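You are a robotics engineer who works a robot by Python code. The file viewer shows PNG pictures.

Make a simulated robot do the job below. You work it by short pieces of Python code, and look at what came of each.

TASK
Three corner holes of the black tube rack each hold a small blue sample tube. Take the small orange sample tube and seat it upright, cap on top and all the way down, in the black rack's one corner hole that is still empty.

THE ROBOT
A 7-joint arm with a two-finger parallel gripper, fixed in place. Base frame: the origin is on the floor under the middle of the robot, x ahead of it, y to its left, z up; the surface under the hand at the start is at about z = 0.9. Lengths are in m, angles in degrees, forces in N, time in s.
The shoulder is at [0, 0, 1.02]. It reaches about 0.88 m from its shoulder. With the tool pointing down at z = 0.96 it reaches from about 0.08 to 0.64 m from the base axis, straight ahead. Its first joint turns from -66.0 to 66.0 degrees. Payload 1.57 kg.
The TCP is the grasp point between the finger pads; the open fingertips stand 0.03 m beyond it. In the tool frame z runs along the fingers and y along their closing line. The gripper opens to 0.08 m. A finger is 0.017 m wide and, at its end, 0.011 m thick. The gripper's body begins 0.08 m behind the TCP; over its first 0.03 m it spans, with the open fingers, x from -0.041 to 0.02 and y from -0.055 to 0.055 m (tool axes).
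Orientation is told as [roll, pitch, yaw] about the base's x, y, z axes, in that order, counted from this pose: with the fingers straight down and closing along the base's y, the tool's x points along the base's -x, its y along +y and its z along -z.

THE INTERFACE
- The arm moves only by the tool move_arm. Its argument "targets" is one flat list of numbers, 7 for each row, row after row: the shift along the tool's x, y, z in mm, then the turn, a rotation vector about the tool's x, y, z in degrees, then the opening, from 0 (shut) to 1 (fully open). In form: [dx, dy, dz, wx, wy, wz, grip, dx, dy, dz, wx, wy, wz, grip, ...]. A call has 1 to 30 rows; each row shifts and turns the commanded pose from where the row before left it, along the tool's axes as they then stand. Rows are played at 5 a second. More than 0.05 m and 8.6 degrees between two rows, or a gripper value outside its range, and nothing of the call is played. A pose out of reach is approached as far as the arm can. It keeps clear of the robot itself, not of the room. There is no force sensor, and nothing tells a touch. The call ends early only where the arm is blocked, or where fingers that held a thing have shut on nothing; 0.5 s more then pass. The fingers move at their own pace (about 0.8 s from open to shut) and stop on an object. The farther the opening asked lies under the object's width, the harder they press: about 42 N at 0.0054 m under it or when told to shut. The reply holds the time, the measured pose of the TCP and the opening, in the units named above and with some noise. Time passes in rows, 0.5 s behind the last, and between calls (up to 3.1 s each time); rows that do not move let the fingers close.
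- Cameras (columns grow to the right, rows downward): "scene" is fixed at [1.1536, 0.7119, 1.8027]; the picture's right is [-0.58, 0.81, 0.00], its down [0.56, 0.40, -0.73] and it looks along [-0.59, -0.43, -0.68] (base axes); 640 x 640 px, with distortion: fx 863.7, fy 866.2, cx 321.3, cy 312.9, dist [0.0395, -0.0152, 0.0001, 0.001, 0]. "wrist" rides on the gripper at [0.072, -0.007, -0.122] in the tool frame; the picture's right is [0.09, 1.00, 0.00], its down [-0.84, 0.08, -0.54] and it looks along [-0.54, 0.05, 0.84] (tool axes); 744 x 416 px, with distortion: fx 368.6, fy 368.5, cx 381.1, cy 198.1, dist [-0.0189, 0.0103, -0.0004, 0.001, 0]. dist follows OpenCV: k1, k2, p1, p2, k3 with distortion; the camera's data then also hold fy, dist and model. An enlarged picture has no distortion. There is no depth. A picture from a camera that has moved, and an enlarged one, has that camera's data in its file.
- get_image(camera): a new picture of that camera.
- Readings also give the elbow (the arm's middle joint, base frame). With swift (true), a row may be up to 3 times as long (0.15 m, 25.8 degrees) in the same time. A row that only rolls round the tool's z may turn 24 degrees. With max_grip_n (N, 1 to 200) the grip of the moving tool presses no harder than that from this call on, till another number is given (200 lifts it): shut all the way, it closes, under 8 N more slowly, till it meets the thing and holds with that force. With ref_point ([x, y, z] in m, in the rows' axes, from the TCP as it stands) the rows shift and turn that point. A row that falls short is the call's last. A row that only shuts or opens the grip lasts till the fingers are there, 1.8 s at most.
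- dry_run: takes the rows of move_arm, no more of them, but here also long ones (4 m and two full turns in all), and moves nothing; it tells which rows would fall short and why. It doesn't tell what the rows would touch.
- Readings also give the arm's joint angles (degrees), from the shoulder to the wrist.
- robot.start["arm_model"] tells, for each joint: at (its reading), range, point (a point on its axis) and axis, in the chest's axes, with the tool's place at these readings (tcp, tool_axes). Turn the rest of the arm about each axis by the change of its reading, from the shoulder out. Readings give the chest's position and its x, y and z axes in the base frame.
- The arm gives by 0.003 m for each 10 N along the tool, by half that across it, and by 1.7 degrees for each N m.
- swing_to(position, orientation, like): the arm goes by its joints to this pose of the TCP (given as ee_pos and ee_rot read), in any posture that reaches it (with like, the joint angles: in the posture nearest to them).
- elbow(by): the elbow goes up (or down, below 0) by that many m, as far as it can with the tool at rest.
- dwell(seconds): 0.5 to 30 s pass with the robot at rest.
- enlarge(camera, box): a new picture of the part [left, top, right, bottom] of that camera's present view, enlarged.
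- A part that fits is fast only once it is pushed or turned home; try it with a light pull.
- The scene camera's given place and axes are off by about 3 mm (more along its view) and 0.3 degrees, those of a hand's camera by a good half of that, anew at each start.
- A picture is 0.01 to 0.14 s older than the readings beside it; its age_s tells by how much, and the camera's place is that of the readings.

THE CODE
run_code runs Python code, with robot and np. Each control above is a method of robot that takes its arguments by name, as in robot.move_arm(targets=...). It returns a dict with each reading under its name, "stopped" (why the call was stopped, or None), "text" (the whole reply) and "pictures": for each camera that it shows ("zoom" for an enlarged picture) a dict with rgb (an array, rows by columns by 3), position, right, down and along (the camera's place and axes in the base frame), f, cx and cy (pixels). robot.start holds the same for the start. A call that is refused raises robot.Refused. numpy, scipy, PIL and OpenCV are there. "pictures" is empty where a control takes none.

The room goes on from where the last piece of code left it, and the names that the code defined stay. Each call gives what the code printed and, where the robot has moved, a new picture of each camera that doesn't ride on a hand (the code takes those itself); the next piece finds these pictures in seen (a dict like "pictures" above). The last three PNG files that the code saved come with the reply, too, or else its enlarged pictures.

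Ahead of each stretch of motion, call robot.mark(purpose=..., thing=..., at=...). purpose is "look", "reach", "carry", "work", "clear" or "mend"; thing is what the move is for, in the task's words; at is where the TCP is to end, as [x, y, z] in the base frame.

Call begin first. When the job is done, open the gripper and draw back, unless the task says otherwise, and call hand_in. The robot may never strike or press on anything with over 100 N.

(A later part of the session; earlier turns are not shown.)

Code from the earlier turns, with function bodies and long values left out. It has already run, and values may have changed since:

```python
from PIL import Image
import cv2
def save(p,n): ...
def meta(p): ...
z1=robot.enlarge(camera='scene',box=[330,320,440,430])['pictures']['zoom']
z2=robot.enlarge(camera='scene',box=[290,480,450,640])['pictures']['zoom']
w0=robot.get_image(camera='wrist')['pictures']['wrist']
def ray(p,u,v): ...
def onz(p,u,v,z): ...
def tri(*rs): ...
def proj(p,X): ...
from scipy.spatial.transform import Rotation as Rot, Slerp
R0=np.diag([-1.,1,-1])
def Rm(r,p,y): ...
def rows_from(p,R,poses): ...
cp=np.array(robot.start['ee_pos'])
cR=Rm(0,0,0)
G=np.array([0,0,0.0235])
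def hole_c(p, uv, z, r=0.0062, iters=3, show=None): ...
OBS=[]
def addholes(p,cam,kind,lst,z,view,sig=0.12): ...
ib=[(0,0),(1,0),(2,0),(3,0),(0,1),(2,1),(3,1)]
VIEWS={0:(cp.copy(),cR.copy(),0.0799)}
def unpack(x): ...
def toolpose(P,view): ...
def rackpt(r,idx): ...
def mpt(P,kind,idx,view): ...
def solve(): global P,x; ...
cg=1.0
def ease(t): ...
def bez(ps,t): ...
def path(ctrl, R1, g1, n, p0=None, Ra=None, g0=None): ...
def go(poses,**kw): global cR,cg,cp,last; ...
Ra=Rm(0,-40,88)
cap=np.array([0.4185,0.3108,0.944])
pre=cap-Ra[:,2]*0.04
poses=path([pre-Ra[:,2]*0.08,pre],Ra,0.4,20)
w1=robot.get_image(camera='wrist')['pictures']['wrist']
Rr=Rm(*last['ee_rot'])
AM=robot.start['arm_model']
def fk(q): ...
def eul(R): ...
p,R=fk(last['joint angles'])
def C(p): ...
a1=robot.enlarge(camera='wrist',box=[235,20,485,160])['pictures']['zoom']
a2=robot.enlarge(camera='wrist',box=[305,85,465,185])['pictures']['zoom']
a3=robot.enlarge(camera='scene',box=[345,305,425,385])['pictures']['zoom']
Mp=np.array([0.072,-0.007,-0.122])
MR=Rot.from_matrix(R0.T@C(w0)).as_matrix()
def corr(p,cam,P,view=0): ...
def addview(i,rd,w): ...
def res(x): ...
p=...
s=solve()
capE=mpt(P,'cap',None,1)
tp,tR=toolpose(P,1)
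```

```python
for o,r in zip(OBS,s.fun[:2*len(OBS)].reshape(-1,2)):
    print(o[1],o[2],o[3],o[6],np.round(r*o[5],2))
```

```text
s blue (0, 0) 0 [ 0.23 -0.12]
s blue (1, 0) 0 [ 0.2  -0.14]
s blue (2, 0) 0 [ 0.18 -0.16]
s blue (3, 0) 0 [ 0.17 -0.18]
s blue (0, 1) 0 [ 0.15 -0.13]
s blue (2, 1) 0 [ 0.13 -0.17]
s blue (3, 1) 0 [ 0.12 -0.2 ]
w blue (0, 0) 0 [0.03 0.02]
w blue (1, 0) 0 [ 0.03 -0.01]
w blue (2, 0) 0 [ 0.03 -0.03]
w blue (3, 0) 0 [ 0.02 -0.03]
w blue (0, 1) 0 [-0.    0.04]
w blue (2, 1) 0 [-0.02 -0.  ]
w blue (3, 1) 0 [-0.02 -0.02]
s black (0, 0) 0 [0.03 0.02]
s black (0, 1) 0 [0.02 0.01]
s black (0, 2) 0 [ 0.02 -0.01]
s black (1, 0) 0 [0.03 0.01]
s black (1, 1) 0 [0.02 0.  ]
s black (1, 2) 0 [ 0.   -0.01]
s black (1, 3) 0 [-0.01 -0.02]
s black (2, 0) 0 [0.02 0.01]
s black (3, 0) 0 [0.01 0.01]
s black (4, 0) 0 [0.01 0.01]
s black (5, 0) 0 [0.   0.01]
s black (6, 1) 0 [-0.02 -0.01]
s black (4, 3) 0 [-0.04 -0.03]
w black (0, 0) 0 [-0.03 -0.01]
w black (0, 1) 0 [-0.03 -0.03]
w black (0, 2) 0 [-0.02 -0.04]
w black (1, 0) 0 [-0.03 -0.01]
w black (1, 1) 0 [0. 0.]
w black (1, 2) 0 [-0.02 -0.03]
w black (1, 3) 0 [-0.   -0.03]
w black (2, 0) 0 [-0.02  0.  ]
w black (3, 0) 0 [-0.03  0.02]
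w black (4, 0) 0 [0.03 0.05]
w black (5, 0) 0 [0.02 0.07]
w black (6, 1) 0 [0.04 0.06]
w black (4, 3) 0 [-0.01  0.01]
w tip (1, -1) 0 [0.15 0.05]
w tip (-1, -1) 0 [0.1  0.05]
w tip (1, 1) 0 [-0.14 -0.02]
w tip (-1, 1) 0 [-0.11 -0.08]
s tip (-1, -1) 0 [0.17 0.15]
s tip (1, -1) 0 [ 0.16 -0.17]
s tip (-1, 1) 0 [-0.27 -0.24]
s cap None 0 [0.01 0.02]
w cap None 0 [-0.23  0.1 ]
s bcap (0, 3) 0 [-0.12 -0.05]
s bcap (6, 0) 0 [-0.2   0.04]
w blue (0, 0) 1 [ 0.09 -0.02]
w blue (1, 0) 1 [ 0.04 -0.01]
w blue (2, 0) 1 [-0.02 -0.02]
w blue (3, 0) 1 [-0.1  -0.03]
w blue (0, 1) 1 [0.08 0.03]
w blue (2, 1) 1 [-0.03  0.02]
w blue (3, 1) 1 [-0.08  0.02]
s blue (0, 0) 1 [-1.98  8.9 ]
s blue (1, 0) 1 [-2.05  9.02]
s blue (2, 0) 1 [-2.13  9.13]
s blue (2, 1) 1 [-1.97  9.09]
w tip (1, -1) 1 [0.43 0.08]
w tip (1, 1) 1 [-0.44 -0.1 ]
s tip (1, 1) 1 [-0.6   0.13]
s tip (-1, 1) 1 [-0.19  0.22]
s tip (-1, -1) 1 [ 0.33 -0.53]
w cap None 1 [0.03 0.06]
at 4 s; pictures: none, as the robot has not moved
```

```python
OBS=[((a3,)+o[1:]) if (o[1]=='s' and o[2]=='blue' and o[6]==1) else o for o in OBS]
s=solve()
for o,r in zip(OBS,s.fun[:2*len(OBS)].reshape(-1,2)):
    if o[2] in('tip','cap'): print(o[1],o[2],o[3],o[6],r*o[5])
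capE=mpt(P,'cap',None,1); tp,tR=toolpose(P,1); print(capE, tR.T@(capE-tp), tp-cp, eul(tR))
for pic,t,b,z in[(z1,(74,378),(72,451),P['blue'][2]),(z1,(288,490),(285,562),P['blue'][2]),(z2,(44,452),(45,503),P['black'][2]),(z2,(586,221),(577,279),P['black'][2])]:
    q=corr(pic,'s',P); T=onz(q,*t,z/1000); print(T,tri(ray(q,*b),(T,np.array([0,0,1.])))[0])
```

```text
s [-15.72  -8.06  -7.64  -0.18   0.08  -0.12] +- [2.1  2.48 2.47 0.09 0.08 0.11]
w [-0.23  0.52 -0.1   0.02  0.01 -0.03] +- [0.31 0.35 1.17 0.1  0.1  0.09]
blue [394.14 285.28 928.66   0.05  23.67] +- [0.6  0.88 1.39 0.12 0.05]
black [626.96 415.95 932.21   0.06  19.76] +- [0.89 1.17 1.42 0.12 0.05]
tip [ 8.08 26.96] +- [0.07 1.21]
cap [-0.26  0.07 18.85] +- [0.16 0.18 0.19]
bh 16.31 +- 0.41
v [[ 0.55  0.82 -0.83  0.05 -0.04  0.03]
 [-0.3  -0.58  1.14 -0.03 -0.02 -0.05]] +- 
rms 0.637002944860343
w tip (1, -1) 0 [0.1912 0.0174]
w tip (-1, -1) 0 [0.1266 0.0362]
w tip (1, 1) 0 [-0.1251  0.0176]
w tip (-1, 1) 0 [-0.1207 -0.0297]
s tip (-1, -1) 0 [0.1855 0.1514]
s tip (1, -1) 0 [ 0.1768 -0.1678]
s tip (-1, 1) 0 [-0.3631 -0.1871]
s cap None 0 [-0.0878  0.105 ]
w cap None 0 [-0.1442  0.0638]
w tip (1, -1) 1 [0.4719 0.0733]
w tip (1, 1) 1 [-0.4123 -0.0844]
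s tip (1, 1) 1 [-0.7565  0.2041]
s tip (-1, 1) 1 [-0.3536  0.3186]
s tip (-1, -1) 1 [ 0.1733 -0.4847]
w cap None 1 [0.0945 0.1173]
[0.4175 0.309  0.9475] [-0.001   0.0007  0.0614] [-0.0006 -0.001   0.0014] [ -0.1918 -39.7929  87.7822]
[0.4826 0.2676 0.9287] [0.4826 0.2676 0.9032]
[0.4825 0.3266 0.9287] [0.4824 0.3267 0.9036]
[0.7607 0.4043 0.9322] [0.7607 0.4042 0.9046]
[0.6123 0.4876 0.9322] [0.6123 0.4876 0.9018]
at 4 s; pictures: none, as the robot has not moved
```

```python
VIEWS[1]=VIEWS[1][:2]+(0.032,)
s=solve()
def rep(v):
    capE=mpt(P,'cap',None,v); tp,tR=toolpose(P,v); print('cap',capE,'in tool from tip',tR.T@(capE-tp)*1000-[0,0,P['tip'][1]], tp-cp, eul(tR))
rep(1)
res0=res
def res(x):
    P=unpack(x); return np.r_[res0(x),(P['blue'][4]-24)/0.02,(P['black'][4]-20)/0.02]
s=solve(); rep(1)
for o,r in zip(OBS,s.fun[:2*len(OBS)].reshape(-1,2)):
    if o[2] in('tip','cap'): print(o[1],o[2],o[3],o[6],r*o[5])
```

```text
s [-15.95  -7.92  -7.78  -0.19   0.08  -0.11] +- [2.14 2.55 2.53 0.09 0.08 0.11]
w [-0.26  0.49 -0.13  0.02  0.01 -0.04] +- [0.31 0.35 1.18 0.1  0.1  0.09]
blue [394.13 285.27 928.74   0.06  23.67] +- [0.6  0.9  1.42 0.12 0.05]
black [626.9  415.96 932.3    0.08  19.75] +- [0.91 1.2  1.45 0.12 0.05]
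tip [ 8.07 26.85] +- [0.07 1.22]
cap [-0.26  0.07 18.85] +- [0.15 0.18 0.19]
bh 16.31 +- 0.41
v [[ 0.58  0.86 -0.88  0.05 -0.04  0.03]
 [-0.33 -0.61  1.21 -0.04 -0.02 -0.05]] +- 
rms 0.8097166607485173
cap [0.4175 0.309  0.9476] in tool from tip [-1.0698  0.6514 34.5247] [-0.0007 -0.0011  0.0014] [ -0.1888 -39.7871  87.7746]
s [-7.56 -0.92 -1.22 -0.17  0.07 -0.12] +- [1.61 1.96 1.86 0.09 0.08 0.1 ]
w [ 0.2   0.25  0.88 -0.03  0.05 -0.04] +- [0.32 0.38 1.05 0.11 0.1  0.09]
blue [394.16 287.82 925.12   0.06  23.96] +- [0.58 0.68 1.04 0.12 0.02]
black [629.55 419.96 928.71   0.06  19.98] +- [0.78 0.87 1.06 0.11 0.02]
tip [ 8.14 29.08] +- [0.08 1.05]
cap [-0.24  0.05 19.07] +- [0.16 0.18 0.19]
bh 16.51 +- 0.4
v [[ 0.29 -0.08  0.02  0.08 -0.03  0.02]
 [-0.12  0.11  0.02 -0.05 -0.04 -0.08]] +- 
rms 1.0013948885832316
cap [0.4179 0.3119 0.9442] in tool from tip [-1.2795  0.6472 35.3454] [-0.0005 -0.0003  0.0002] [ -0.22   -39.7776  87.7735]
w tip (1, -1) 0 [0.5596 0.0542]
w tip (-1, -1) 0 [0.489  0.0855]
w tip (1, 1) 0 [-0.3526 -0.0085]
w tip (-1, 1) 0 [-0.3504 -0.0468]
s tip (-1, -1) 0 [0.4843 0.1968]
s tip (1, -1) 0 [ 0.4433 -0.1057]
s tip (-1, 1) 0 [-0.7672 -0.4504]
s cap None 0 [-0.0963  0.1113]
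w cap None 0 [-0.1134  0.0386]
w tip (1, -1) 1 [1.2228 0.1404]
w tip (1, 1) 1 [-1.0089 -0.1398]
s tip (1, 1) 1 [-1.5658  0.1637]
s tip (-1, 1) 1 [-1.1905  0.2949]
s tip (-1, -1) 1 [ 0.1714 -1.3441]
w cap None 1 [0.0941 0.1193]
at 4 s; pictures: none, as the robot has not moved
```

```python
VIEWS[1]=VIEWS[1][:2]+(0.0331+0.0012,); VIEWS[0]=VIEWS[0][:2]+(0.0799+0.0012,)
s=solve(); rep(1)
for o,r in zip(OBS,s.fun[:2*len(OBS)].reshape(-1,2)):
    if o[2] in('tip','cap'): print(o[1],o[2],o[3],o[6],r*o[5])
for pic,t,b,z in[(z1,(74,378),(72,451),P['blue'][2]),(z1,(288,490),(285,562),P['blue'][2]),(z2,(44,452),(45,503),P['black'][2]),(z2,(586,221),(577,279),P['black'][2])]:
    q=corr(pic,'s',P); T=onz(q,*t,z/1000); print(T,tri(ray(q,*b),(T,np.array([0,0,1.])))[0])
```

```text
s [-5.84 -1.73 -1.69 -0.13  0.13 -0.16] +- [1.51 1.89 1.82 0.08 0.07 0.1 ]
w [ 0.81  0.41  0.59  0.    0.01 -0.02] +- [0.3  0.34 1.02 0.1  0.1  0.08]
blue [394.1  287.88 924.66   0.04  23.99] +- [0.57 0.67 1.02 0.11 0.02]
black [629.87 420.   928.3    0.05  20.  ] +- [0.74 0.84 1.04 0.11 0.02]
tip [ 8.19 29.83] +- [0.07 1.02]
cap [-0.24  0.04 19.12] +- [0.15 0.18 0.19]
bh 16.5 +- 0.4
v [[ 0.21 -0.18  0.12  0.04 -0.04  0.  ]
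 [-0.07  0.23 -0.07 -0.02 -0.01 -0.03]] +- 
rms 0.3309244681251043
cap [0.4178 0.3119 0.9438] in tool from tip [-0.9926  0.67   34.8054] [-0.0004 -0.0002  0.0002] [ -0.1833 -39.8109  87.796 ]
w tip (1, -1) 0 [0.1625 0.0252]
w tip (-1, -1) 0 [0.0994 0.0296]
w tip (1, 1) 0 [-0.1276  0.0053]
w tip (-1, 1) 0 [-0.1161 -0.0578]
s tip (-1, -1) 0 [0.1427 0.1495]
s tip (1, -1) 0 [ 0.1505 -0.1725]
s tip (-1, 1) 0 [-0.1999 -0.0467]
s cap None 0 [-0.0696  0.0895]
w cap None 0 [-0.1335  0.0748]
w tip (1, -1) 1 [0.1055 0.0455]
w tip (1, 1) 1 [-0.0791 -0.062 ]
s tip (1, 1) 1 [-0.4986 -0.0277]
s tip (-1, 1) 1 [-0.0574  0.0808]
s tip (-1, -1) 1 [ 0.0401 -0.2903]
w cap None 1 [0.0803 0.0991]
[0.4837 0.27   0.9247] [0.4837 0.27   0.8989]
[0.4836 0.3296 0.9247] [0.4835 0.3298 0.8993]
[0.7652 0.4082 0.9283] [0.7652 0.4081 0.9004]
[0.615  0.4925 0.9283] [0.615  0.4925 0.8975]
at 4 s; pictures: none, as the robot has not moved
```

```python
gt=np.array([0.4178+0.0004,0.3119+0.0001,0.9413-0.0002])
robot.mark(purpose='reach',thing='small orange sample tube',at=[float(v) for v in gt-Ra@G])
go(path([gt],Ra,0.3,6))
w2=robot.get_image(camera='wrist')['pictures']['wrist']; addview(2,last,w2)
b1=robot.enlarge(camera='wrist',box=[235,60,495,205])['pictures']['zoom']; save(b1,'b1.png')
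b3=robot.enlarge(camera='scene',box=[355,325,425,395])['pictures']['zoom']; save(b3,'b3.png')
```

```text
t: 6.2
ee_pos: [0.4167, 0.2969, 0.9596]
ee_rot: [-0.1, -39.8, 87.8]
opening: 0.0232
joint angles: [-20.7, 15.3, 32.1, 84.5, 55.5, 45.6, -106.7]
elbow: [0.1916, 0.0722, 1.3022]
joints allow a turn about the tool's z of: [280.0, -70.0]
chest position: [0.0003, 0.0001, 1.0201]
chest axes: [[1.0, 0.0, 0.0], [0.0, 1.0, 0.0], [0.0, 0.0, 1.0]]
stopped None cmd [0.4177 0.2969 0.9591] err mm [-0.9728 -0.0037  0.498 ]
fk [0.4173 0.2968 0.96  ] ee [0.4167, 0.2969, 0.9596] cam [0.4181 0.2969 0.9595] cmd [0.4177 0.2969 0.9591] [ -0.1326 -39.8036  87.8192]
at 6 s; pictures: scene, b1.png, b3.png
```

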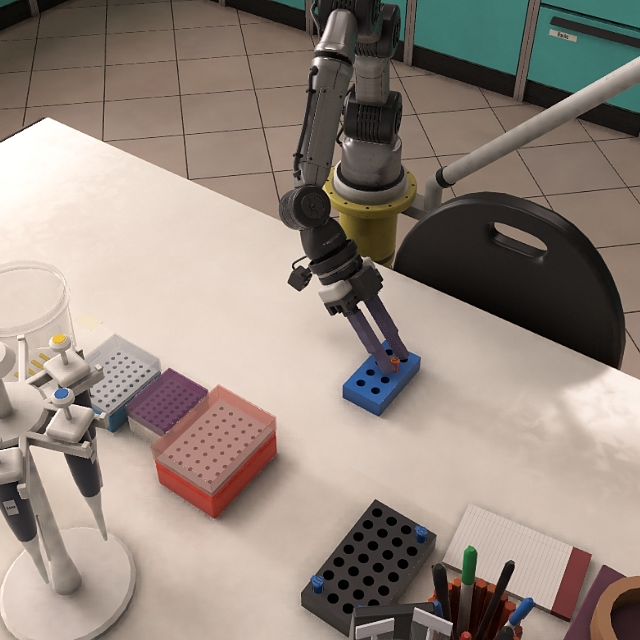

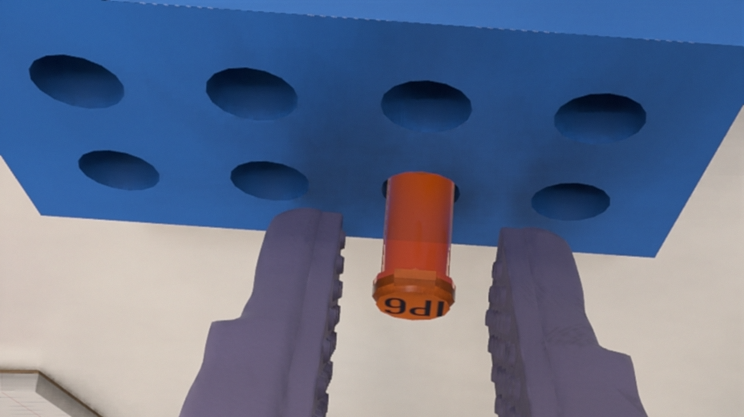

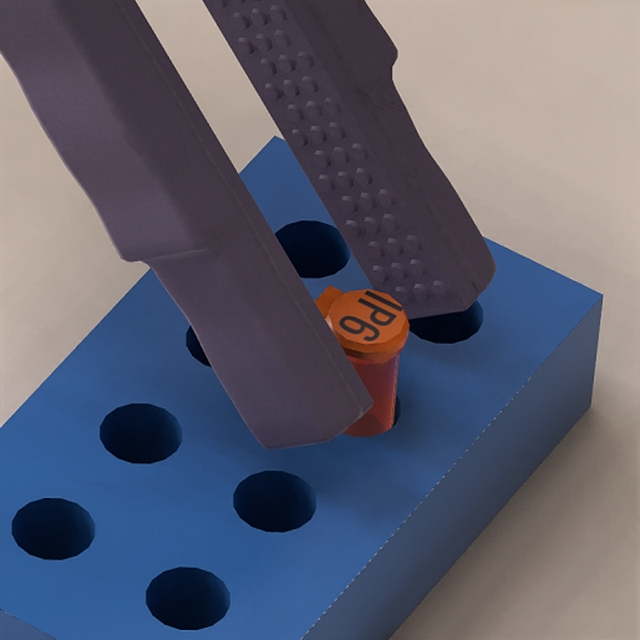

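```python
VIEWS[2]=VIEWS[2][:2]+(0.0232+0.0012,)
def addholes2(p,cam,kind,idxs,view,sig=0.12):
    q=corr(p,cam,P,view)
    for idx in idxs:
        X=rackpt(P[kind],idx); u0=proj(q,X)
        u,r,e=hole_c(q,u0,X[2],iters=5); print(kind,idx,np.round(u0,1),np.round(u,1),round(r*1000,2),round(e,2))
        if e<0.08 and abs(r-0.0062)<0.0003: OBS.append((p,cam,kind,idx,u,sig,view))
addholes2(b1,'w','blue',ib,2)
addholes2(b3,'s','blue',[(2,0),(3,0),(2,1),(3,1)],2)
for p,cam,idx,uv in [(b1,'w',(1,-1),(342,214)),(b1,'w',(1,1),(501,228)),(b3,'s',(-1,1),(471,310)),(b3,'s',(-1,-1),(375,403))]:
    OBS.append((p,cam,'tip',idx,np.array(uv,float),0.3,2))
OBS.append((b1,'w','cap',None,np.array([413.5,304.]),0.2,2))
s=solve(); rep(2)
tp,tR=toolpose(P,2); print('lowest finger corner under cap top, mm',(mpt(P,'cap',None,2)[2]-mpt(P,'tip',(1,0),2)[2])*1000)
```

```text
blue (0, 0) [604.2 114.2] [599.4 119.3] 6.26 0.04
blue (1, 0) [429.6 101.8] [425.9 107.1] 6.26 0.03
blue (2, 0) [254.3  89.3] [251.5  94.7] 6.25 0.03
blue (3, 0) [78.3 76.8] [76.7 82.3] 6.26 0.03
blue (0, 1) [574.  198.1] [569.9 202.1] 6.25 0.03
blue (2, 1) [272.2 177. ] [269.6 181.1] 6.25 0.04
blue (3, 1) [120.5 166.3] [118.8 170.6] 6.25 0.03
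blue (2, 0) [140.5 433.4] [140.4 433.2] 6.25 0.03
blue (3, 0) [ 52.7 528.8] [ 52.8 528.6] 6.26 0.03
blue (2, 1) [274.3 501.3] [274.1 501.1] 6.25 0.03
blue (3, 1) [187.3 598.4] [187.4 598.2] 6.26 0.03
s [-5.46 -2.05 -1.65 -0.12  0.15 -0.17] +- [1.37 1.8  1.73 0.08 0.07 0.1 ]
w [ 0.95  0.44  0.26  0.01 -0.   -0.01] +- [0.28 0.32 0.97 0.09 0.09 0.08]
blue [394.24 287.99 925.     0.03  23.98] +- [0.45 0.63 0.9  0.11 0.02]
black [630.04 420.05 928.66   0.04  19.99] +- [0.6  0.8  0.91 0.1  0.02]
tip [ 8.2  29.65] +- [0.07 0.97]
cap [-0.2   0.06 19.19] +- [0.12 0.17 0.15]
bh 16.5 +- 0.4
v [[ 0.35 -0.06  0.16  0.04 -0.03  0.  ]
 [ 0.09  0.5   0.12  0.   -0.   -0.02]
 [-0.3  -0.36 -0.23 -0.01 -0.   -0.02]] +- 
rms 0.36938718429886247
cap [0.418  0.312  0.9442] in tool from tip [-2.1995 -0.3219 -7.9449] [-0.0006 -0.0004  0.0004] [ -0.134  -39.7922  87.8043]
lowest finger corner under cap top, mm 12.758577527022585
at 6 s; pictures: none, as the robot has not moved
```

```python
go([(cp,cR,0.0)],max_grip_n=18)
w3=robot.get_image(camera='wrist')['pictures']['wrist']; addview(3,last,w3)
c1=robot.enlarge(camera='wrist',box=[235,60,495,205])['pictures']['zoom']; save(c1,'c1.png')
c2=robot.enlarge(camera='wrist',box=[305,100,455,184])['pictures']['zoom']; save(c2,'c2.png')
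c3=robot.enlarge(camera='scene',box=[355,325,425,395])['pictures']['zoom']; save(c3,'c3.png')
```

```text
t: 7.3
ee_pos: [0.4167, 0.2969, 0.9596]
ee_rot: [-0.1, -39.8, 87.8]
opening: 0.0105
joint angles: [-20.7, 15.3, 32.1, 84.5, 55.5, 45.6, -106.7]
elbow: [0.1916, 0.0722, 1.3022]
joints allow a turn about the tool's z of: [280.0, -70.0]
chest position: [0.0003, 0.0001, 1.0201]
chest axes: [[1.0, 0.0, 0.0], [0.0, 1.0, 0.0], [0.0, 0.0, 1.0]]
stopped None cmd [0.4177 0.2969 0.9591] err mm [-0.9728 -0.0037  0.498 ]
fk [0.4173 0.2968 0.96  ] ee [0.4167, 0.2969, 0.9596] cam [0.4182 0.2969 0.9595] cmd [0.4177 0.2969 0.9591] [ -0.1326 -39.8027  87.8193]
at 7 s; pictures: scene, c1.png, c2.png, c3.png
```

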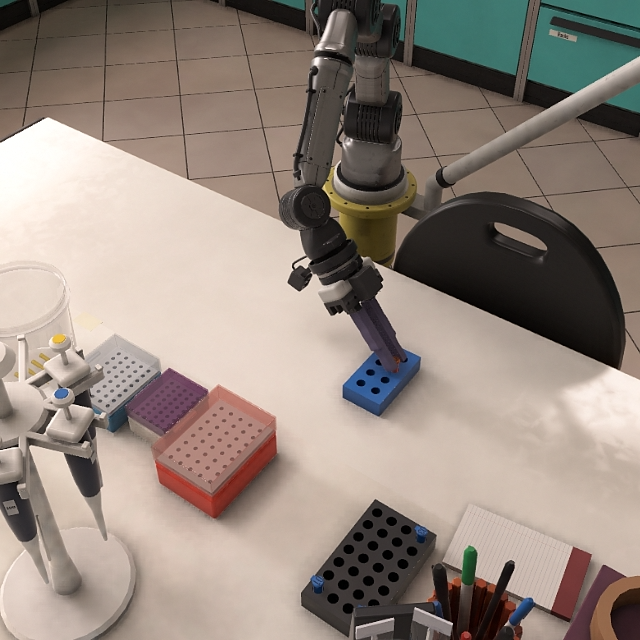

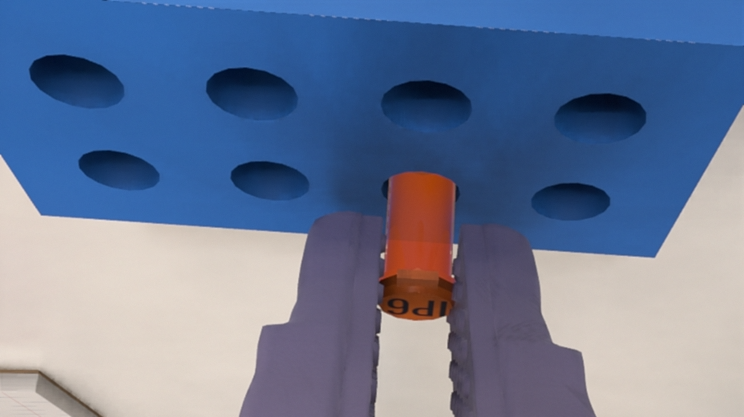

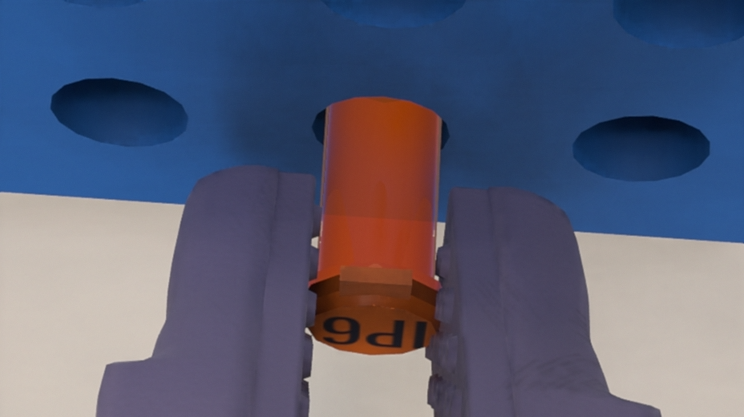

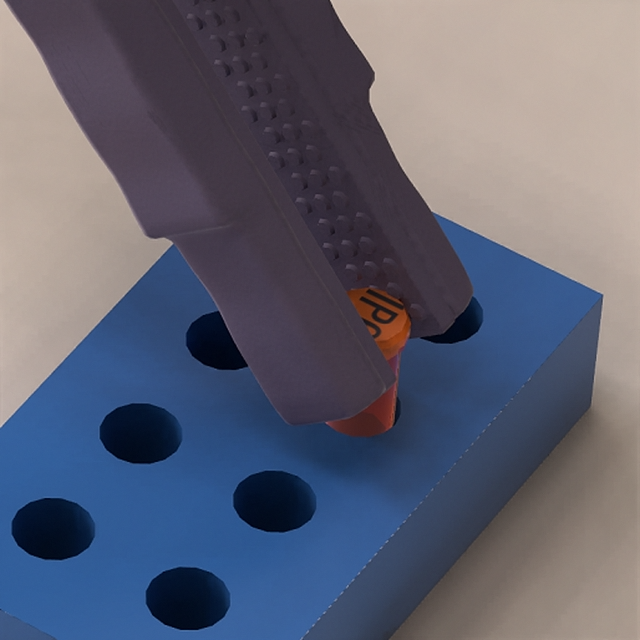

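```python
VIEWS[3]=VIEWS[3][:2]+(0.0105+0.0012,)
Rb=Rm(0,-40,36); hd=np.array([np.cos(np.radians(36)),np.sin(np.radians(36)),0])
H=rackpt(P['black'],(0,0)); print(H)
g0=cp+cR@G
hover=np.array([H[0],H[1],0.977])-hd*0.0005
up=g0+[0,0,0.032]
ctrl=[up,up+[0,0,0.045],hover+[0,0,0.045],hover]
poses=[(g0+[0,0,dz]-Ra@G,Ra,0.0) for dz in (0.002,0.007,0.014,0.022,0.032)]
n=16
for i in range(1,n+1):
    u=i/n; t=1.2*u+0.6*u*u-0.8*u**3 if False else (1.15*u+0.7*u**2-0.85*u**3)
    R=Rm(0,-40,88+(36-88)*ease(t)); poses.append((bez(ctrl,t)-R@G,R,0.0))
rw=np.array(rows_from(cp,cR,poses)).reshape(-1,7)
print(np.linalg.norm(rw[:,:3],axis=1).round(1),np.linalg.norm(rw[:,3:6],axis=1).round(1))
d=robot.dry_run(targets=rw.ravel().tolist())['text']; print(d)
if 'every row' in d:
    robot.mark(purpose='carry',thing='small orange sample tube',at=[float(v) for v in np.array([H[0],H[1],0.9428])-Rb@G])
    go(poses)
    w4=robot.get_image(camera='wrist')['pictures']['wrist']; addview(4,last,w4); save(w4,'w4.png')
    d1=robot.enlarge(camera='wrist',box=[230,10,550,190])['pictures']['zoom']; save(d1,'d1.png')
    d3=robot.enlarge(camera='scene',box=[340,460,440,560])['pictures']['zoom']; save(d3,'d3.png')
```

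```text
[0.63   0.4201 0.9287]
[ 2.   5.   7.   8.  10.  10.  13.6 18.6 23.3 26.6 28.1 27.9 25.8 22.4
 18.2 13.7  9.7  6.6  4.4  2.7  0.9] [0.  0.  0.  0.  0.  0.8 2.5 4.  5.2 6.  6.4 6.3 5.8 5.  3.9 2.8 1.8 1.
 0.4 0.1 0. ]
every row is in reach
t: 11.8
ee_pos: [0.6179, 0.4111, 0.9959]
ee_rot: [-0.1, -40.1, 36.1]
opening: 0.0105
joint angles: [-33.1, 50.2, 6.4, 49.3, 3.3, 34.1, -5.1]
elbow: [0.2607, 0.1684, 1.2162]
joints allow a turn about the tool's z of: [170.0, -160.0]
chest position: [0.0003, 0.0001, 1.0201]
chest axes: [[1.0, 0.0, 0.0], [0.0, 1.0, 0.0], [0.0, 0.0, 1.0]]
stopped None cmd [0.6174 0.4109 0.995 ] err mm [0.481  0.2226 0.898 ]
fk [0.6174 0.4109 0.9952] ee [0.6179, 0.4111, 0.9959] cam [0.6179 0.4113 0.9948] cmd [0.6174 0.4109 0.995 ] [ -0.1341 -40.1295  36.1602]
at 12 s; pictures: scene, w4.png, d1.png, d3.png
```

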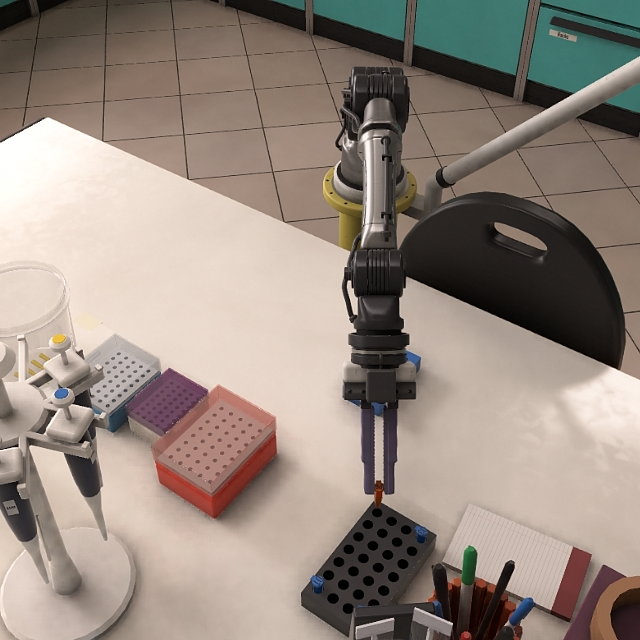

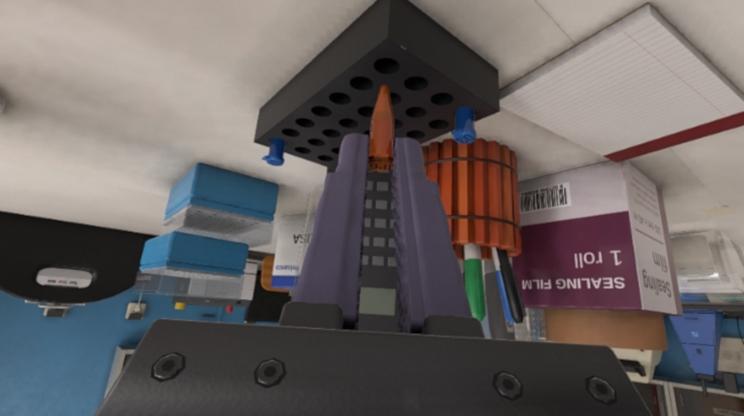

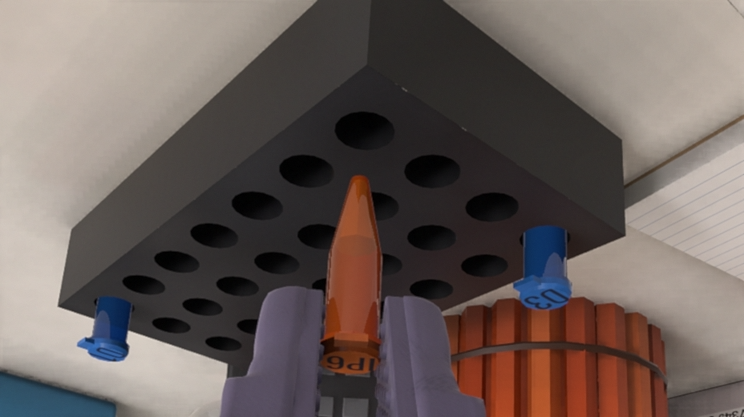

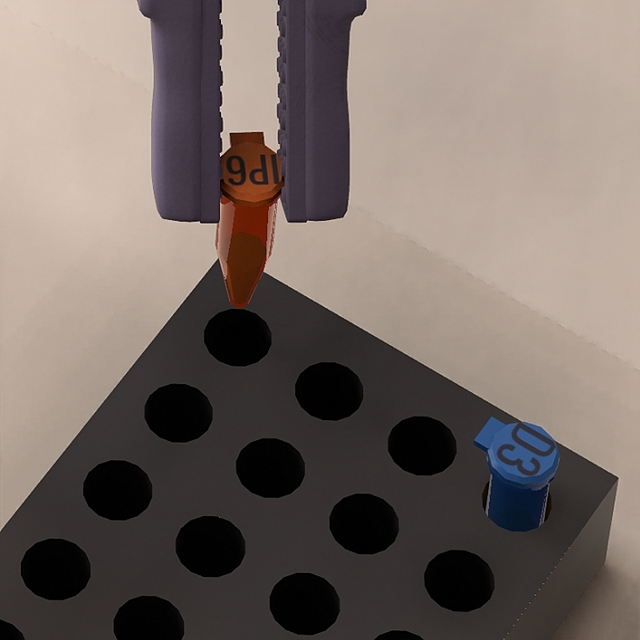

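```python
VIEWS[4]=VIEWS[4][:2]+(0.0105+0.0012,)
addholes2(d1,'w','black',[(0,0),(1,0),(2,0),(3,0),(4,0),(5,0),(0,1),(0,2),(1,2),(1,3),(4,1),(5,1)],4)
addholes2(d3,'s','black',[(0,0),(1,0),(2,0),(0,1),(0,2),(1,2),(1,3)],4)
for p,cam,idx,uv in [(d3,'s',(-1,1),(287,222)),(d3,'s',(-1,-1),(219,223))]:
    OBS.append((p,cam,'tip',idx,np.array(uv,float),0.3,4))
OBS.append((d1,'w','bcap',(0,3),np.array([546,298.]),0.3,4))
OBS.append((d1,'w','bcap',(6,0),np.array([107,353.]),0.3,4))
s=solve()
qw=corr(d1,'w',P,4); qs=corr(d3,'s',P)
T,e1=tri(ray(qw,359.5,179),ray(qs,239.5,299)); Cc,e2=tri(ray(qw,350,363),ray(qs,251,167))
H=rackpt(P['black'],(0,0)); print('hole',H,'tip-hole',(T-H)*1000,np.array(e1)*1000,'cap-hole',(Cc-H)*1000,np.array(e2)*1000)
tp,tR=toolpose(P,4); print('cap in tool',tR.T@(Cc-tp)*1000-[0,0,P['tip'][1]],'lowest corner under cap',(Cc[2]-mpt(P,'tip',(1,0),4)[2])*1000)
d4=robot.enlarge(camera='wrist',box=[305,100,455,184])['pictures']['zoom']; save(d4,'d4.png')
d5=robot.enlarge(camera='wrist',box=[325,50,445,117])['pictures']['zoom']; save(d5,'d5.png')
d6=robot.enlarge(camera='scene',box=[355,476,401,522])['pictures']['zoom']; save(d6,'d6.png')
```

```text
black (0, 0) [365.3 130.4] [364.3 131. ] 6.2 0.02
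black (1, 0) [307.3 170.8] [306.3 171.2] 6.16 0.03
black (2, 0) [257.6 205.4] [256.9 205.7] 6.16 0.03
black (3, 0) [214.5 235.4] [213.9 235.5] 6.12 0.03
black (4, 0) [176.9 261.6] [176.5 261.6] 6.11 0.04
black (5, 0) [143.8 284.6] [143.5 284.6] 6.11 0.05
black (0, 1) [433.2 171.1] [431.9 171.5] 6.19 0.03
black (0, 2) [492.9 206.9] [491.5 207.1] 6.18 0.03
black (1, 2) [432.6 237.6] [431.3 237.6] 6.16 0.04
black (1, 3) [485.3 265.6] [484.  265.6] 6.17 0.02
black (4, 1) [237.7 286.1] [237.2 286.2] 6.13 0.03
black (5, 1) [202.6 306.8] [202.2 306.7] 6.1 0.04
black (0, 0) [236.9 336.7] [237.2 337.1] 6.26 0.03
black (1, 0) [177.7 412.1] [178.  412.6] 6.26 0.03
black (2, 0) [117.  489.3] [117.2 489.8] 6.26 0.03
black (0, 1) [328.4 390.4] [328.7 390.8] 6.26 0.03
black (0, 2) [421.3 445. ] [421.7 445.4] 6.26 0.03
black (1, 2) [363.3 523. ] [363.6 523.4] 6.26 0.03
black (1, 3) [458.5 579.9] [458.8 580.3] 6.26 0.03
s [-4.93 -1.83 -2.03 -0.15  0.18 -0.18] +- [1.2  1.5  1.6  0.07 0.07 0.08]
w [ 0.97  0.47  0.01  0.02 -0.01 -0.  ] +- [0.24 0.28 0.86 0.08 0.08 0.07]
blue [394.33 287.92 925.14   0.02  23.99] +- [0.39 0.55 0.81 0.09 0.02]
black [630.22 420.01 928.74   0.02  19.99] +- [0.5  0.6  0.79 0.09 0.02]
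tip [ 8.2  29.39] +- [0.07 0.87]
cap [-0.2   0.07 19.19] +- [0.12 0.17 0.15]
bh 16.38 +- 0.21
v [[ 0.4  -0.11  0.13  0.03 -0.02 -0.  ]
 [ 0.2   0.6   0.07 -0.   -0.01 -0.02]
 [-0.19 -0.27 -0.27 -0.01 -0.   -0.02]
 [ 0.    0.    0.   -0.   -0.   -0.  ]
 [-0.26 -0.12  0.13  0.02 -0.   -0.01]] +- 
rms 0.357104189484831
hole [0.6302 0.42   0.9287] tip-hole [-0.0583 -0.2726 11.7717] [0.1154 0.1154] cap-hole [-0.4528 -0.0297 52.2679] [0.0187 0.0187]
cap in tool [-2.3634  0.0546 -8.5414] lowest corner under cap 13.337504073917316
at 12 s; pictures: d4.png, d5.png, d6.png
```

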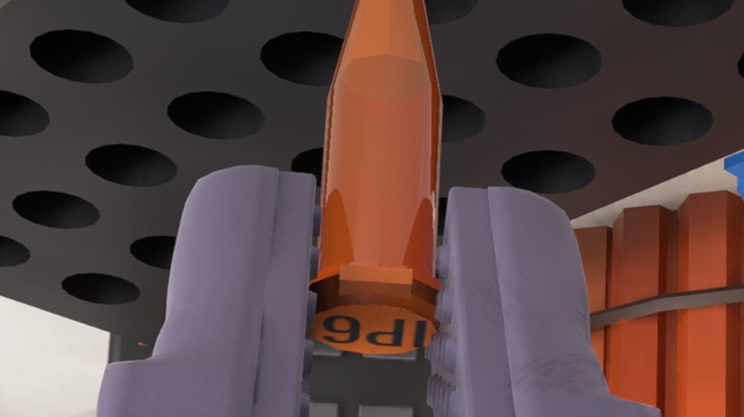

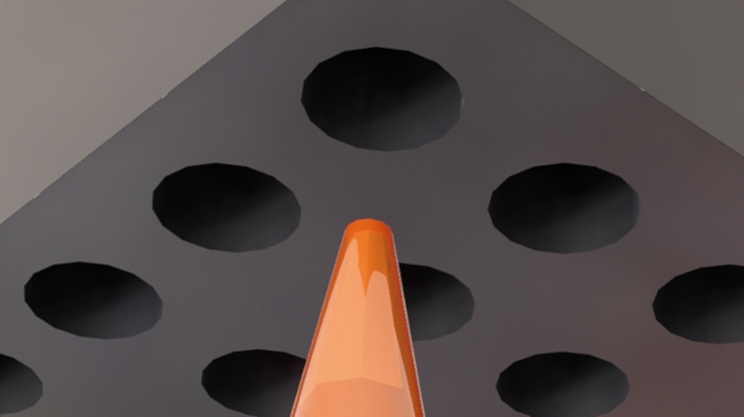

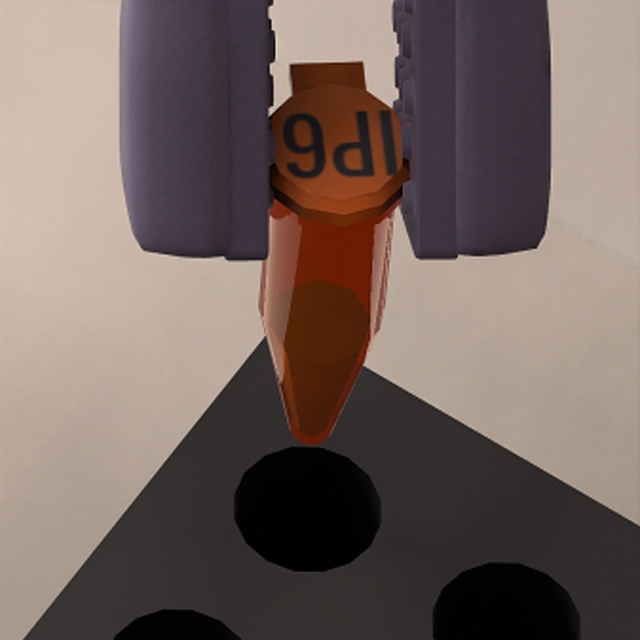

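```python
seat=cp+cR@G+np.array([0.00025,0.00015,-0.0363])
robot.mark(purpose='carry',thing='small orange sample tube',at=[float(v) for v in seat-Rb@G])
go(path([seat],Rb,0.0,10))
w5=robot.get_image(camera='wrist')['pictures']['wrist']; addview(5,last,w5); VIEWS[5]=VIEWS[5][:2]+(0.0117,)
e1=robot.enlarge(camera='wrist',box=[230,60,550,240])['pictures']['zoom']; save(e1,'e1.png')
e2=robot.enlarge(camera='wrist',box=[305,100,455,184])['pictures']['zoom']; save(e2,'e2.png')
e3=robot.enlarge(camera='scene',box=[340,460,440,560])['pictures']['zoom']; save(e3,'e3.png')
```

```text
t: 14.0
ee_pos: [0.6165, 0.4107, 0.9591]
ee_rot: [-0.1, -40.1, 36.2]
opening: 0.0105
joint angles: [-33.1, 50.8, 8.8, 51.1, 3.8, 29.2, -5.7]
elbow: [0.2654, 0.1739, 1.2059]
joints allow a turn about the tool's z of: [180.0, -160.0]
chest position: [0.0003, 0.0001, 1.0201]
chest axes: [[1.0, 0.0, 0.0], [0.0, 1.0, 0.0], [0.0, 0.0, 1.0]]
stopped None cmd [0.6177 0.411  0.9587] err mm [-1.169  -0.3274  0.398 ]
fk [0.6174 0.4109 0.9611] ee [0.6165, 0.4107, 0.9591] cam [0.6173 0.412  0.9593] cmd [0.6177 0.411  0.9587] [ -0.125  -40.1667  36.1996]
at 14 s; pictures: scene, e1.png, e2.png, e3.png
```

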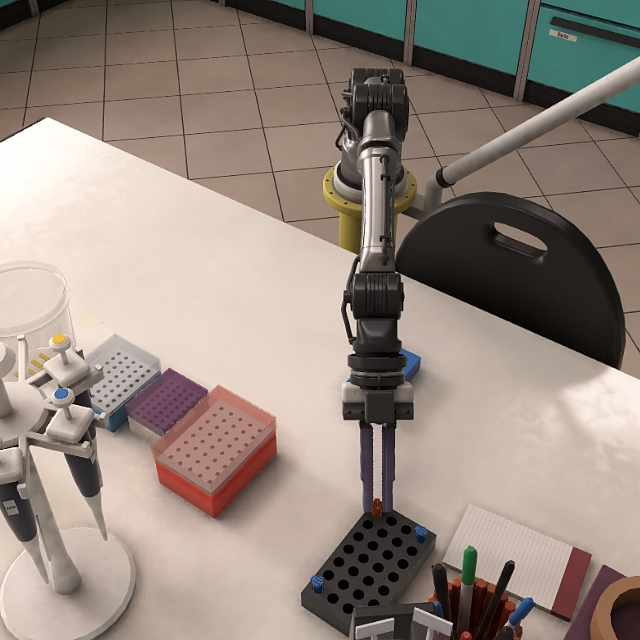

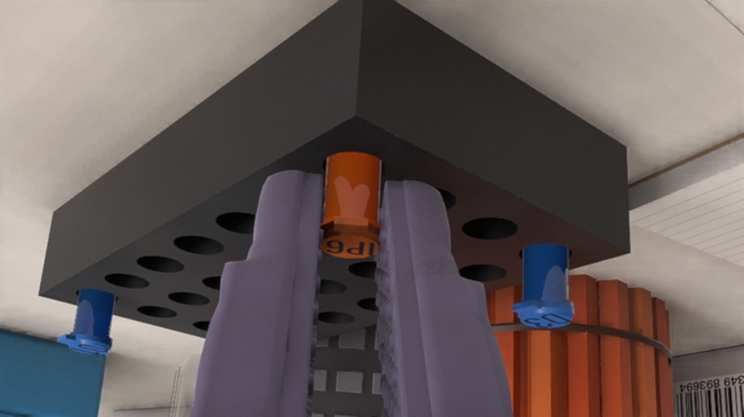

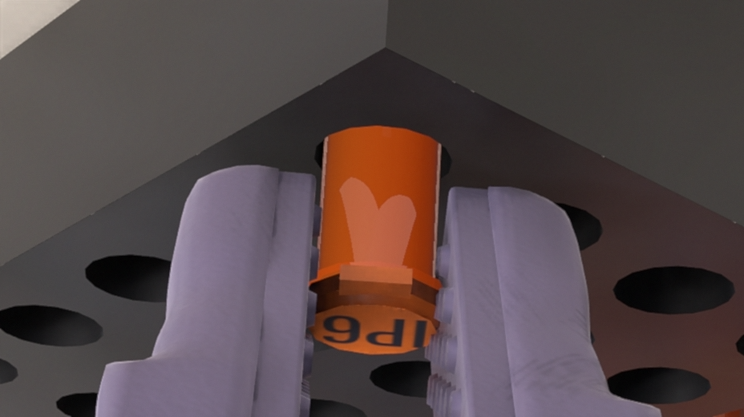

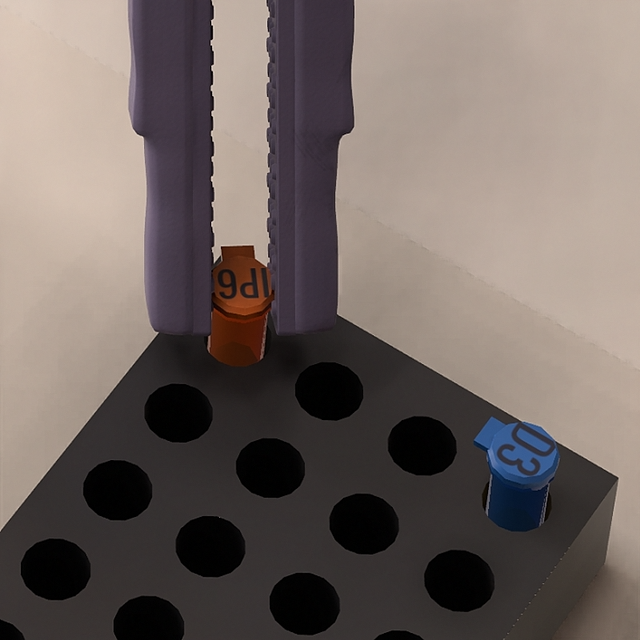

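```python
addholes2(e1,'w','black',[(3,0),(4,0),(5,0),(0,2),(4,1),(5,1)],5)
OBS.append((e1,'w','bcap',(0,3),np.array([545,321.]),0.3,5))
s=solve()
qw=corr(e2,'w',P,5); qs=corr(e3,'s',P); H=rackpt(P['black'],(0,0))
Cc,e=tri(ray(qw,373,330),ray(qs,242,282)); print('cap-hole',(Cc-H)*1000,e)
Bc,e=tri(ray(corr(e1,'w',P,5),545,321),ray(qs,524,450)); print('blue cap-hole',(Bc-rackpt(P['black'],(0,3)))*1000,e)
print(toolpose(P,5)[0]-toolpose(P,4)[0])
```

```text
black (3, 0) [196.  246.1] [198.4 244.9] 6.12 0.03
black (4, 0) [157.9 265.1] [160.2 263.9] 6.11 0.05
black (5, 0) [124.4 281.8] [126.7 280.7] 6.12 0.06
black (0, 2) [487.4 230. ] [489.3 228.4] 6.14 0.03
black (4, 1) [222.2 284.7] [223.4 283.5] 5.93 0.17
black (5, 1) [186.5 299.4] [188.6 298.3] 6.1 0.08
s [-5.   -1.48 -2.12 -0.15  0.18 -0.16] +- [1.16 1.4  1.58 0.07 0.07 0.08]
w [ 0.97  0.48  0.02  0.02 -0.01 -0.01] +- [0.23 0.27 0.83 0.08 0.08 0.07]
blue [394.31 288.   925.02   0.03  23.99] +- [0.38 0.52 0.77 0.09 0.02]
black [630.18 420.16 928.6    0.03  19.99] +- [0.47 0.52 0.74 0.08 0.02]
tip [ 8.2  29.42] +- [0.07 0.84]
cap [-0.2   0.07 19.19] +- [0.12 0.17 0.15]
bh 16.5 +- 0.19
v [[ 0.46 -0.05  0.08  0.03 -0.02  0.01]
 [ 0.17  0.66 -0.02  0.   -0.   -0.02]
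 [-0.22 -0.2  -0.37 -0.01 -0.   -0.01]
 [ 0.   -0.    0.    0.    0.   -0.  ]
 [-0.32  0.01  0.02  0.02  0.    0.01]
 [ 0.04 -0.32  0.34 -0.01 -0.   -0.03]] +- 
rms 0.36076475680995174
cap-hole [-0.4147 -0.0541 16.9281] [np.float64(2.8294230062045824e-05), np.float64(2.8294230061989496e-05)]
blue cap-hole [ 0.2285  0.2017 16.7586] [np.float64(5.340620980059914e-05), np.float64(5.340620980067778e-05)]
[-0.0003 -0.0002 -0.0351]
at 14 s; pictures: none, as the robot has not moved
```

```python
g0=cp+cR@G
end=g0-Rb[:,2]*0.11+np.array([0,0,0.04])
robot.mark(purpose='clear',thing='small orange sample tube',at=[float(v) for v in end-Rb@G])
poses=[(cp,cR,0.35)]+path([g0-Rb[:,2]*0.05+[0,0,0.005],end],Rb,1.0,10,g0=0.35)
go(poses)
w6=robot.get_image(camera='wrist')['pictures']['wrist']; addview(6,last,w6); save(w6,'w6.png')
f3=robot.enlarge(camera='scene',box=[290,480,450,640])['pictures']['zoom']; save(f3,'f3.png')
f4=robot.enlarge(camera='scene',box=[360,492,440,556])['pictures']['zoom']; save(f4,'f4.png')
```

```text
t: 16.8
ee_pos: [0.5586, 0.3686, 1.0831]
ee_rot: [-0.2, -40.2, 36.1]
opening: 0.0781
joint angles: [-32.6, 31.7, 9.1, 64.0, 3.7, 35.1, -5.7]
elbow: [0.2048, 0.1303, 1.2991]
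joints allow a turn about the tool's z of: [180.0, -160.0]
chest position: [0.0003, 0.0001, 1.0201]
chest axes: [[1.0, 0.0, 0.0], [0.0, 1.0, 0.0], [0.0, 0.0, 1.0]]
stopped None cmd [0.5605 0.3695 1.083 ] err mm [-1.8662 -0.8671  0.1331]
fk [0.5604 0.368  1.0833] ee [0.5586, 0.3686, 1.0831] cam [0.5601 0.3687 1.0834] cmd [0.5605 0.3695 1.083 ] [ -0.1991 -40.1955  36.1607]
at 17 s; pictures: scene, w6.png, f3.png, f4.png
```

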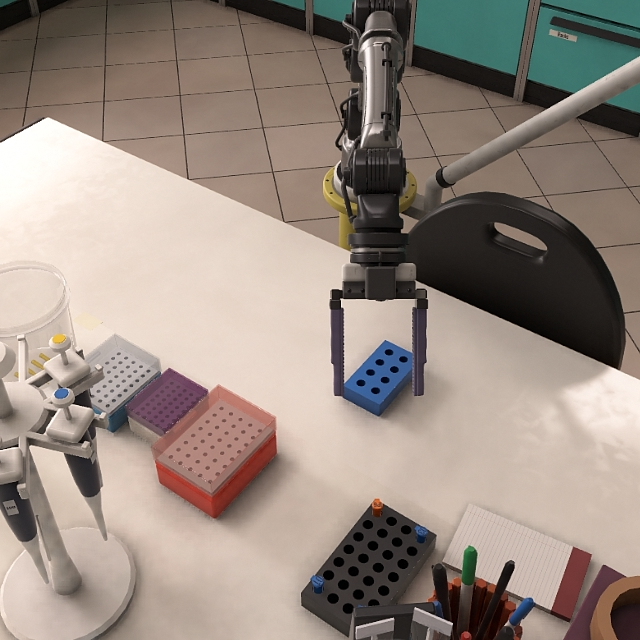

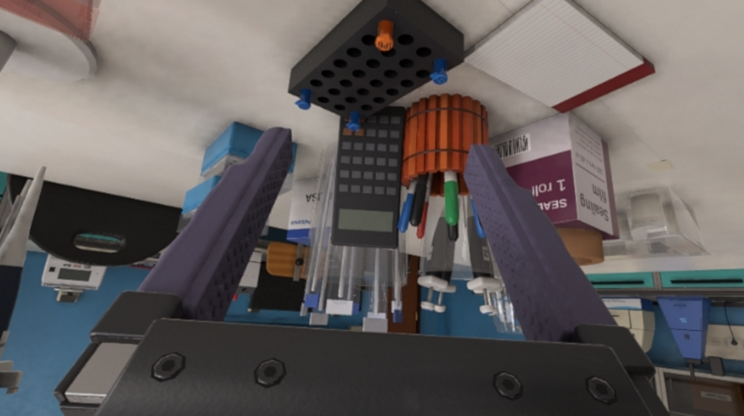

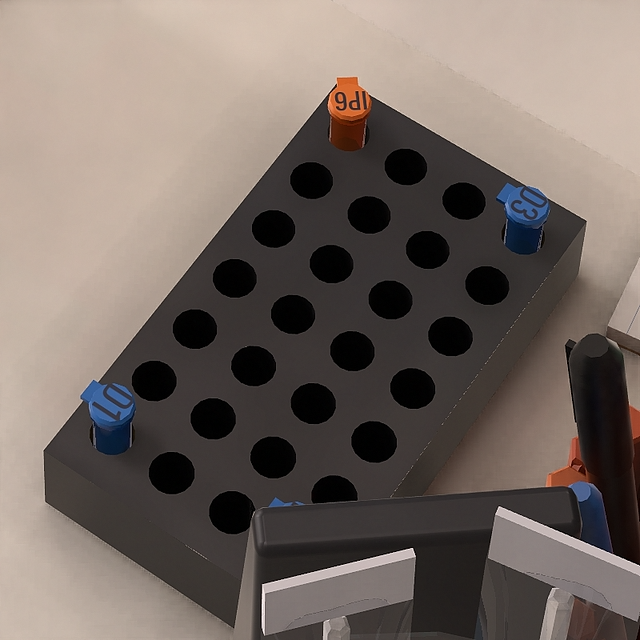

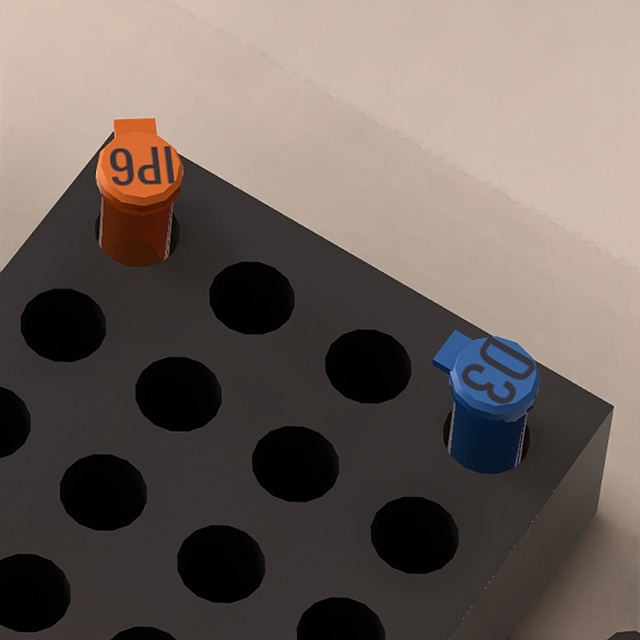

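```python
f1=robot.enlarge(camera='wrist',box=[320,15,470,99])['pictures']['zoom']
addholes2(f1,'w','black',[(1,0),(2,0),(3,0),(0,1),(0,2),(1,2),(1,3),(2,1),(2,2)],6)
s=solve()
im=f1['rgb'].copy(); qw=corr(f1,'w',P,6); qs=corr(f4,'s',P)
for idx,uv in[((0,0),(140,165)),((0,3),(495,371))]:
    X=onz(qs,*uv,(P['black'][2]+P['bh'])/1000); u=proj(qw,X); print(idx,(X-rackpt(P['black'],idx))*1000,u)
    pts=np.array([proj(qw,X+0.0058*np.array([np.cos(a),np.sin(a),0])) for a in np.linspace(0,6.283,40)])
    cv2.polylines(im,[np.round(pts*16).astype(np.int32)],True,(0,255,0),1,cv2.LINE_AA,4)
Image.fromarray(im).save('f1.png')
```

```text
black (1, 0) [245.3 126.4] [244.1 125.2] 6.22 0.04
black (2, 0) [170.8 187.4] [169.5 186.3] 6.22 0.03
black (3, 0) [103.3 242.7] [101.8 241.7] 6.21 0.03
black (0, 1) [424.9 124.7] [423.9 123.7] 6.23 0.03
black (0, 2) [513.8 185.4] [512.6 184.5] 6.22 0.03
black (1, 2) [428.6 241.8] [427.4 240.9] 6.22 0.03
black (1, 3) [510.  293.1] [508.8 292.3] 6.23 0.03
black (2, 1) [264.5 242.3] [263.2 241.3] 6.23 0.03
black (2, 2) [351.2 293.1] [349.9 292.2] 6.22 0.03
s [-4.98 -1.59 -2.12 -0.15  0.18 -0.17] +- [1.15 1.37 1.57 0.07 0.07 0.07]
w [ 0.97  0.47  0.04  0.02 -0.01 -0.01] +- [0.22 0.27 0.81 0.08 0.07 0.07]
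blue [394.31 287.98 925.01   0.03  23.99] +- [0.37 0.51 0.75 0.09 0.02]
black [630.18 420.12 928.58   0.03  19.99] +- [0.46 0.49 0.71 0.08 0.02]
tip [ 8.2  29.44] +- [0.07 0.82]
cap [-0.2   0.07 19.19] +- [0.12 0.17 0.15]
bh 16.5 +- 0.19
v [[ 0.44 -0.05  0.08  0.03 -0.02  0.  ]
 [ 0.17  0.64 -0.02 -0.   -0.   -0.02]
 [-0.22 -0.23 -0.37 -0.01 -0.   -0.01]
 [-0.   -0.   -0.    0.    0.   -0.  ]
 [-0.33 -0.04  0.02  0.02  0.   -0.  ]
 [ 0.04 -0.38  0.34 -0.01 -0.   -0.04]
 [ 0.04  0.15  0.02  0.01 -0.    0.03]] +- 
rms 0.34736063732887157
(0, 0) [ 0.1107 -0.2197 16.5031] [318.5831 148.9372]
(0, 3) [-0.008   0.0538 16.5031] [593.365  324.4256]
at 17 s; pictures: f1.png
```

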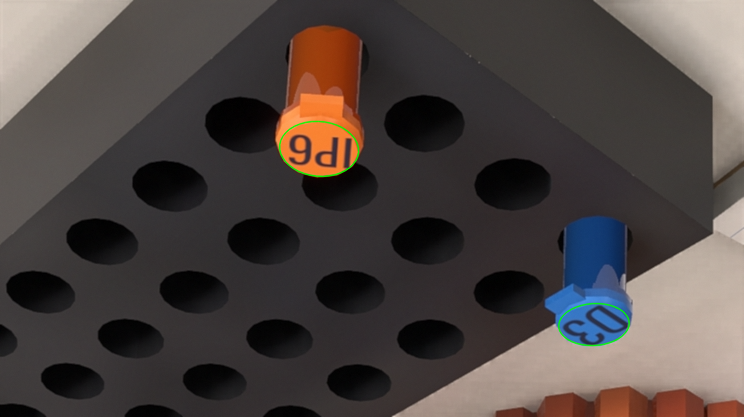

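Request:
hand_in()

```text
Handed in.
```

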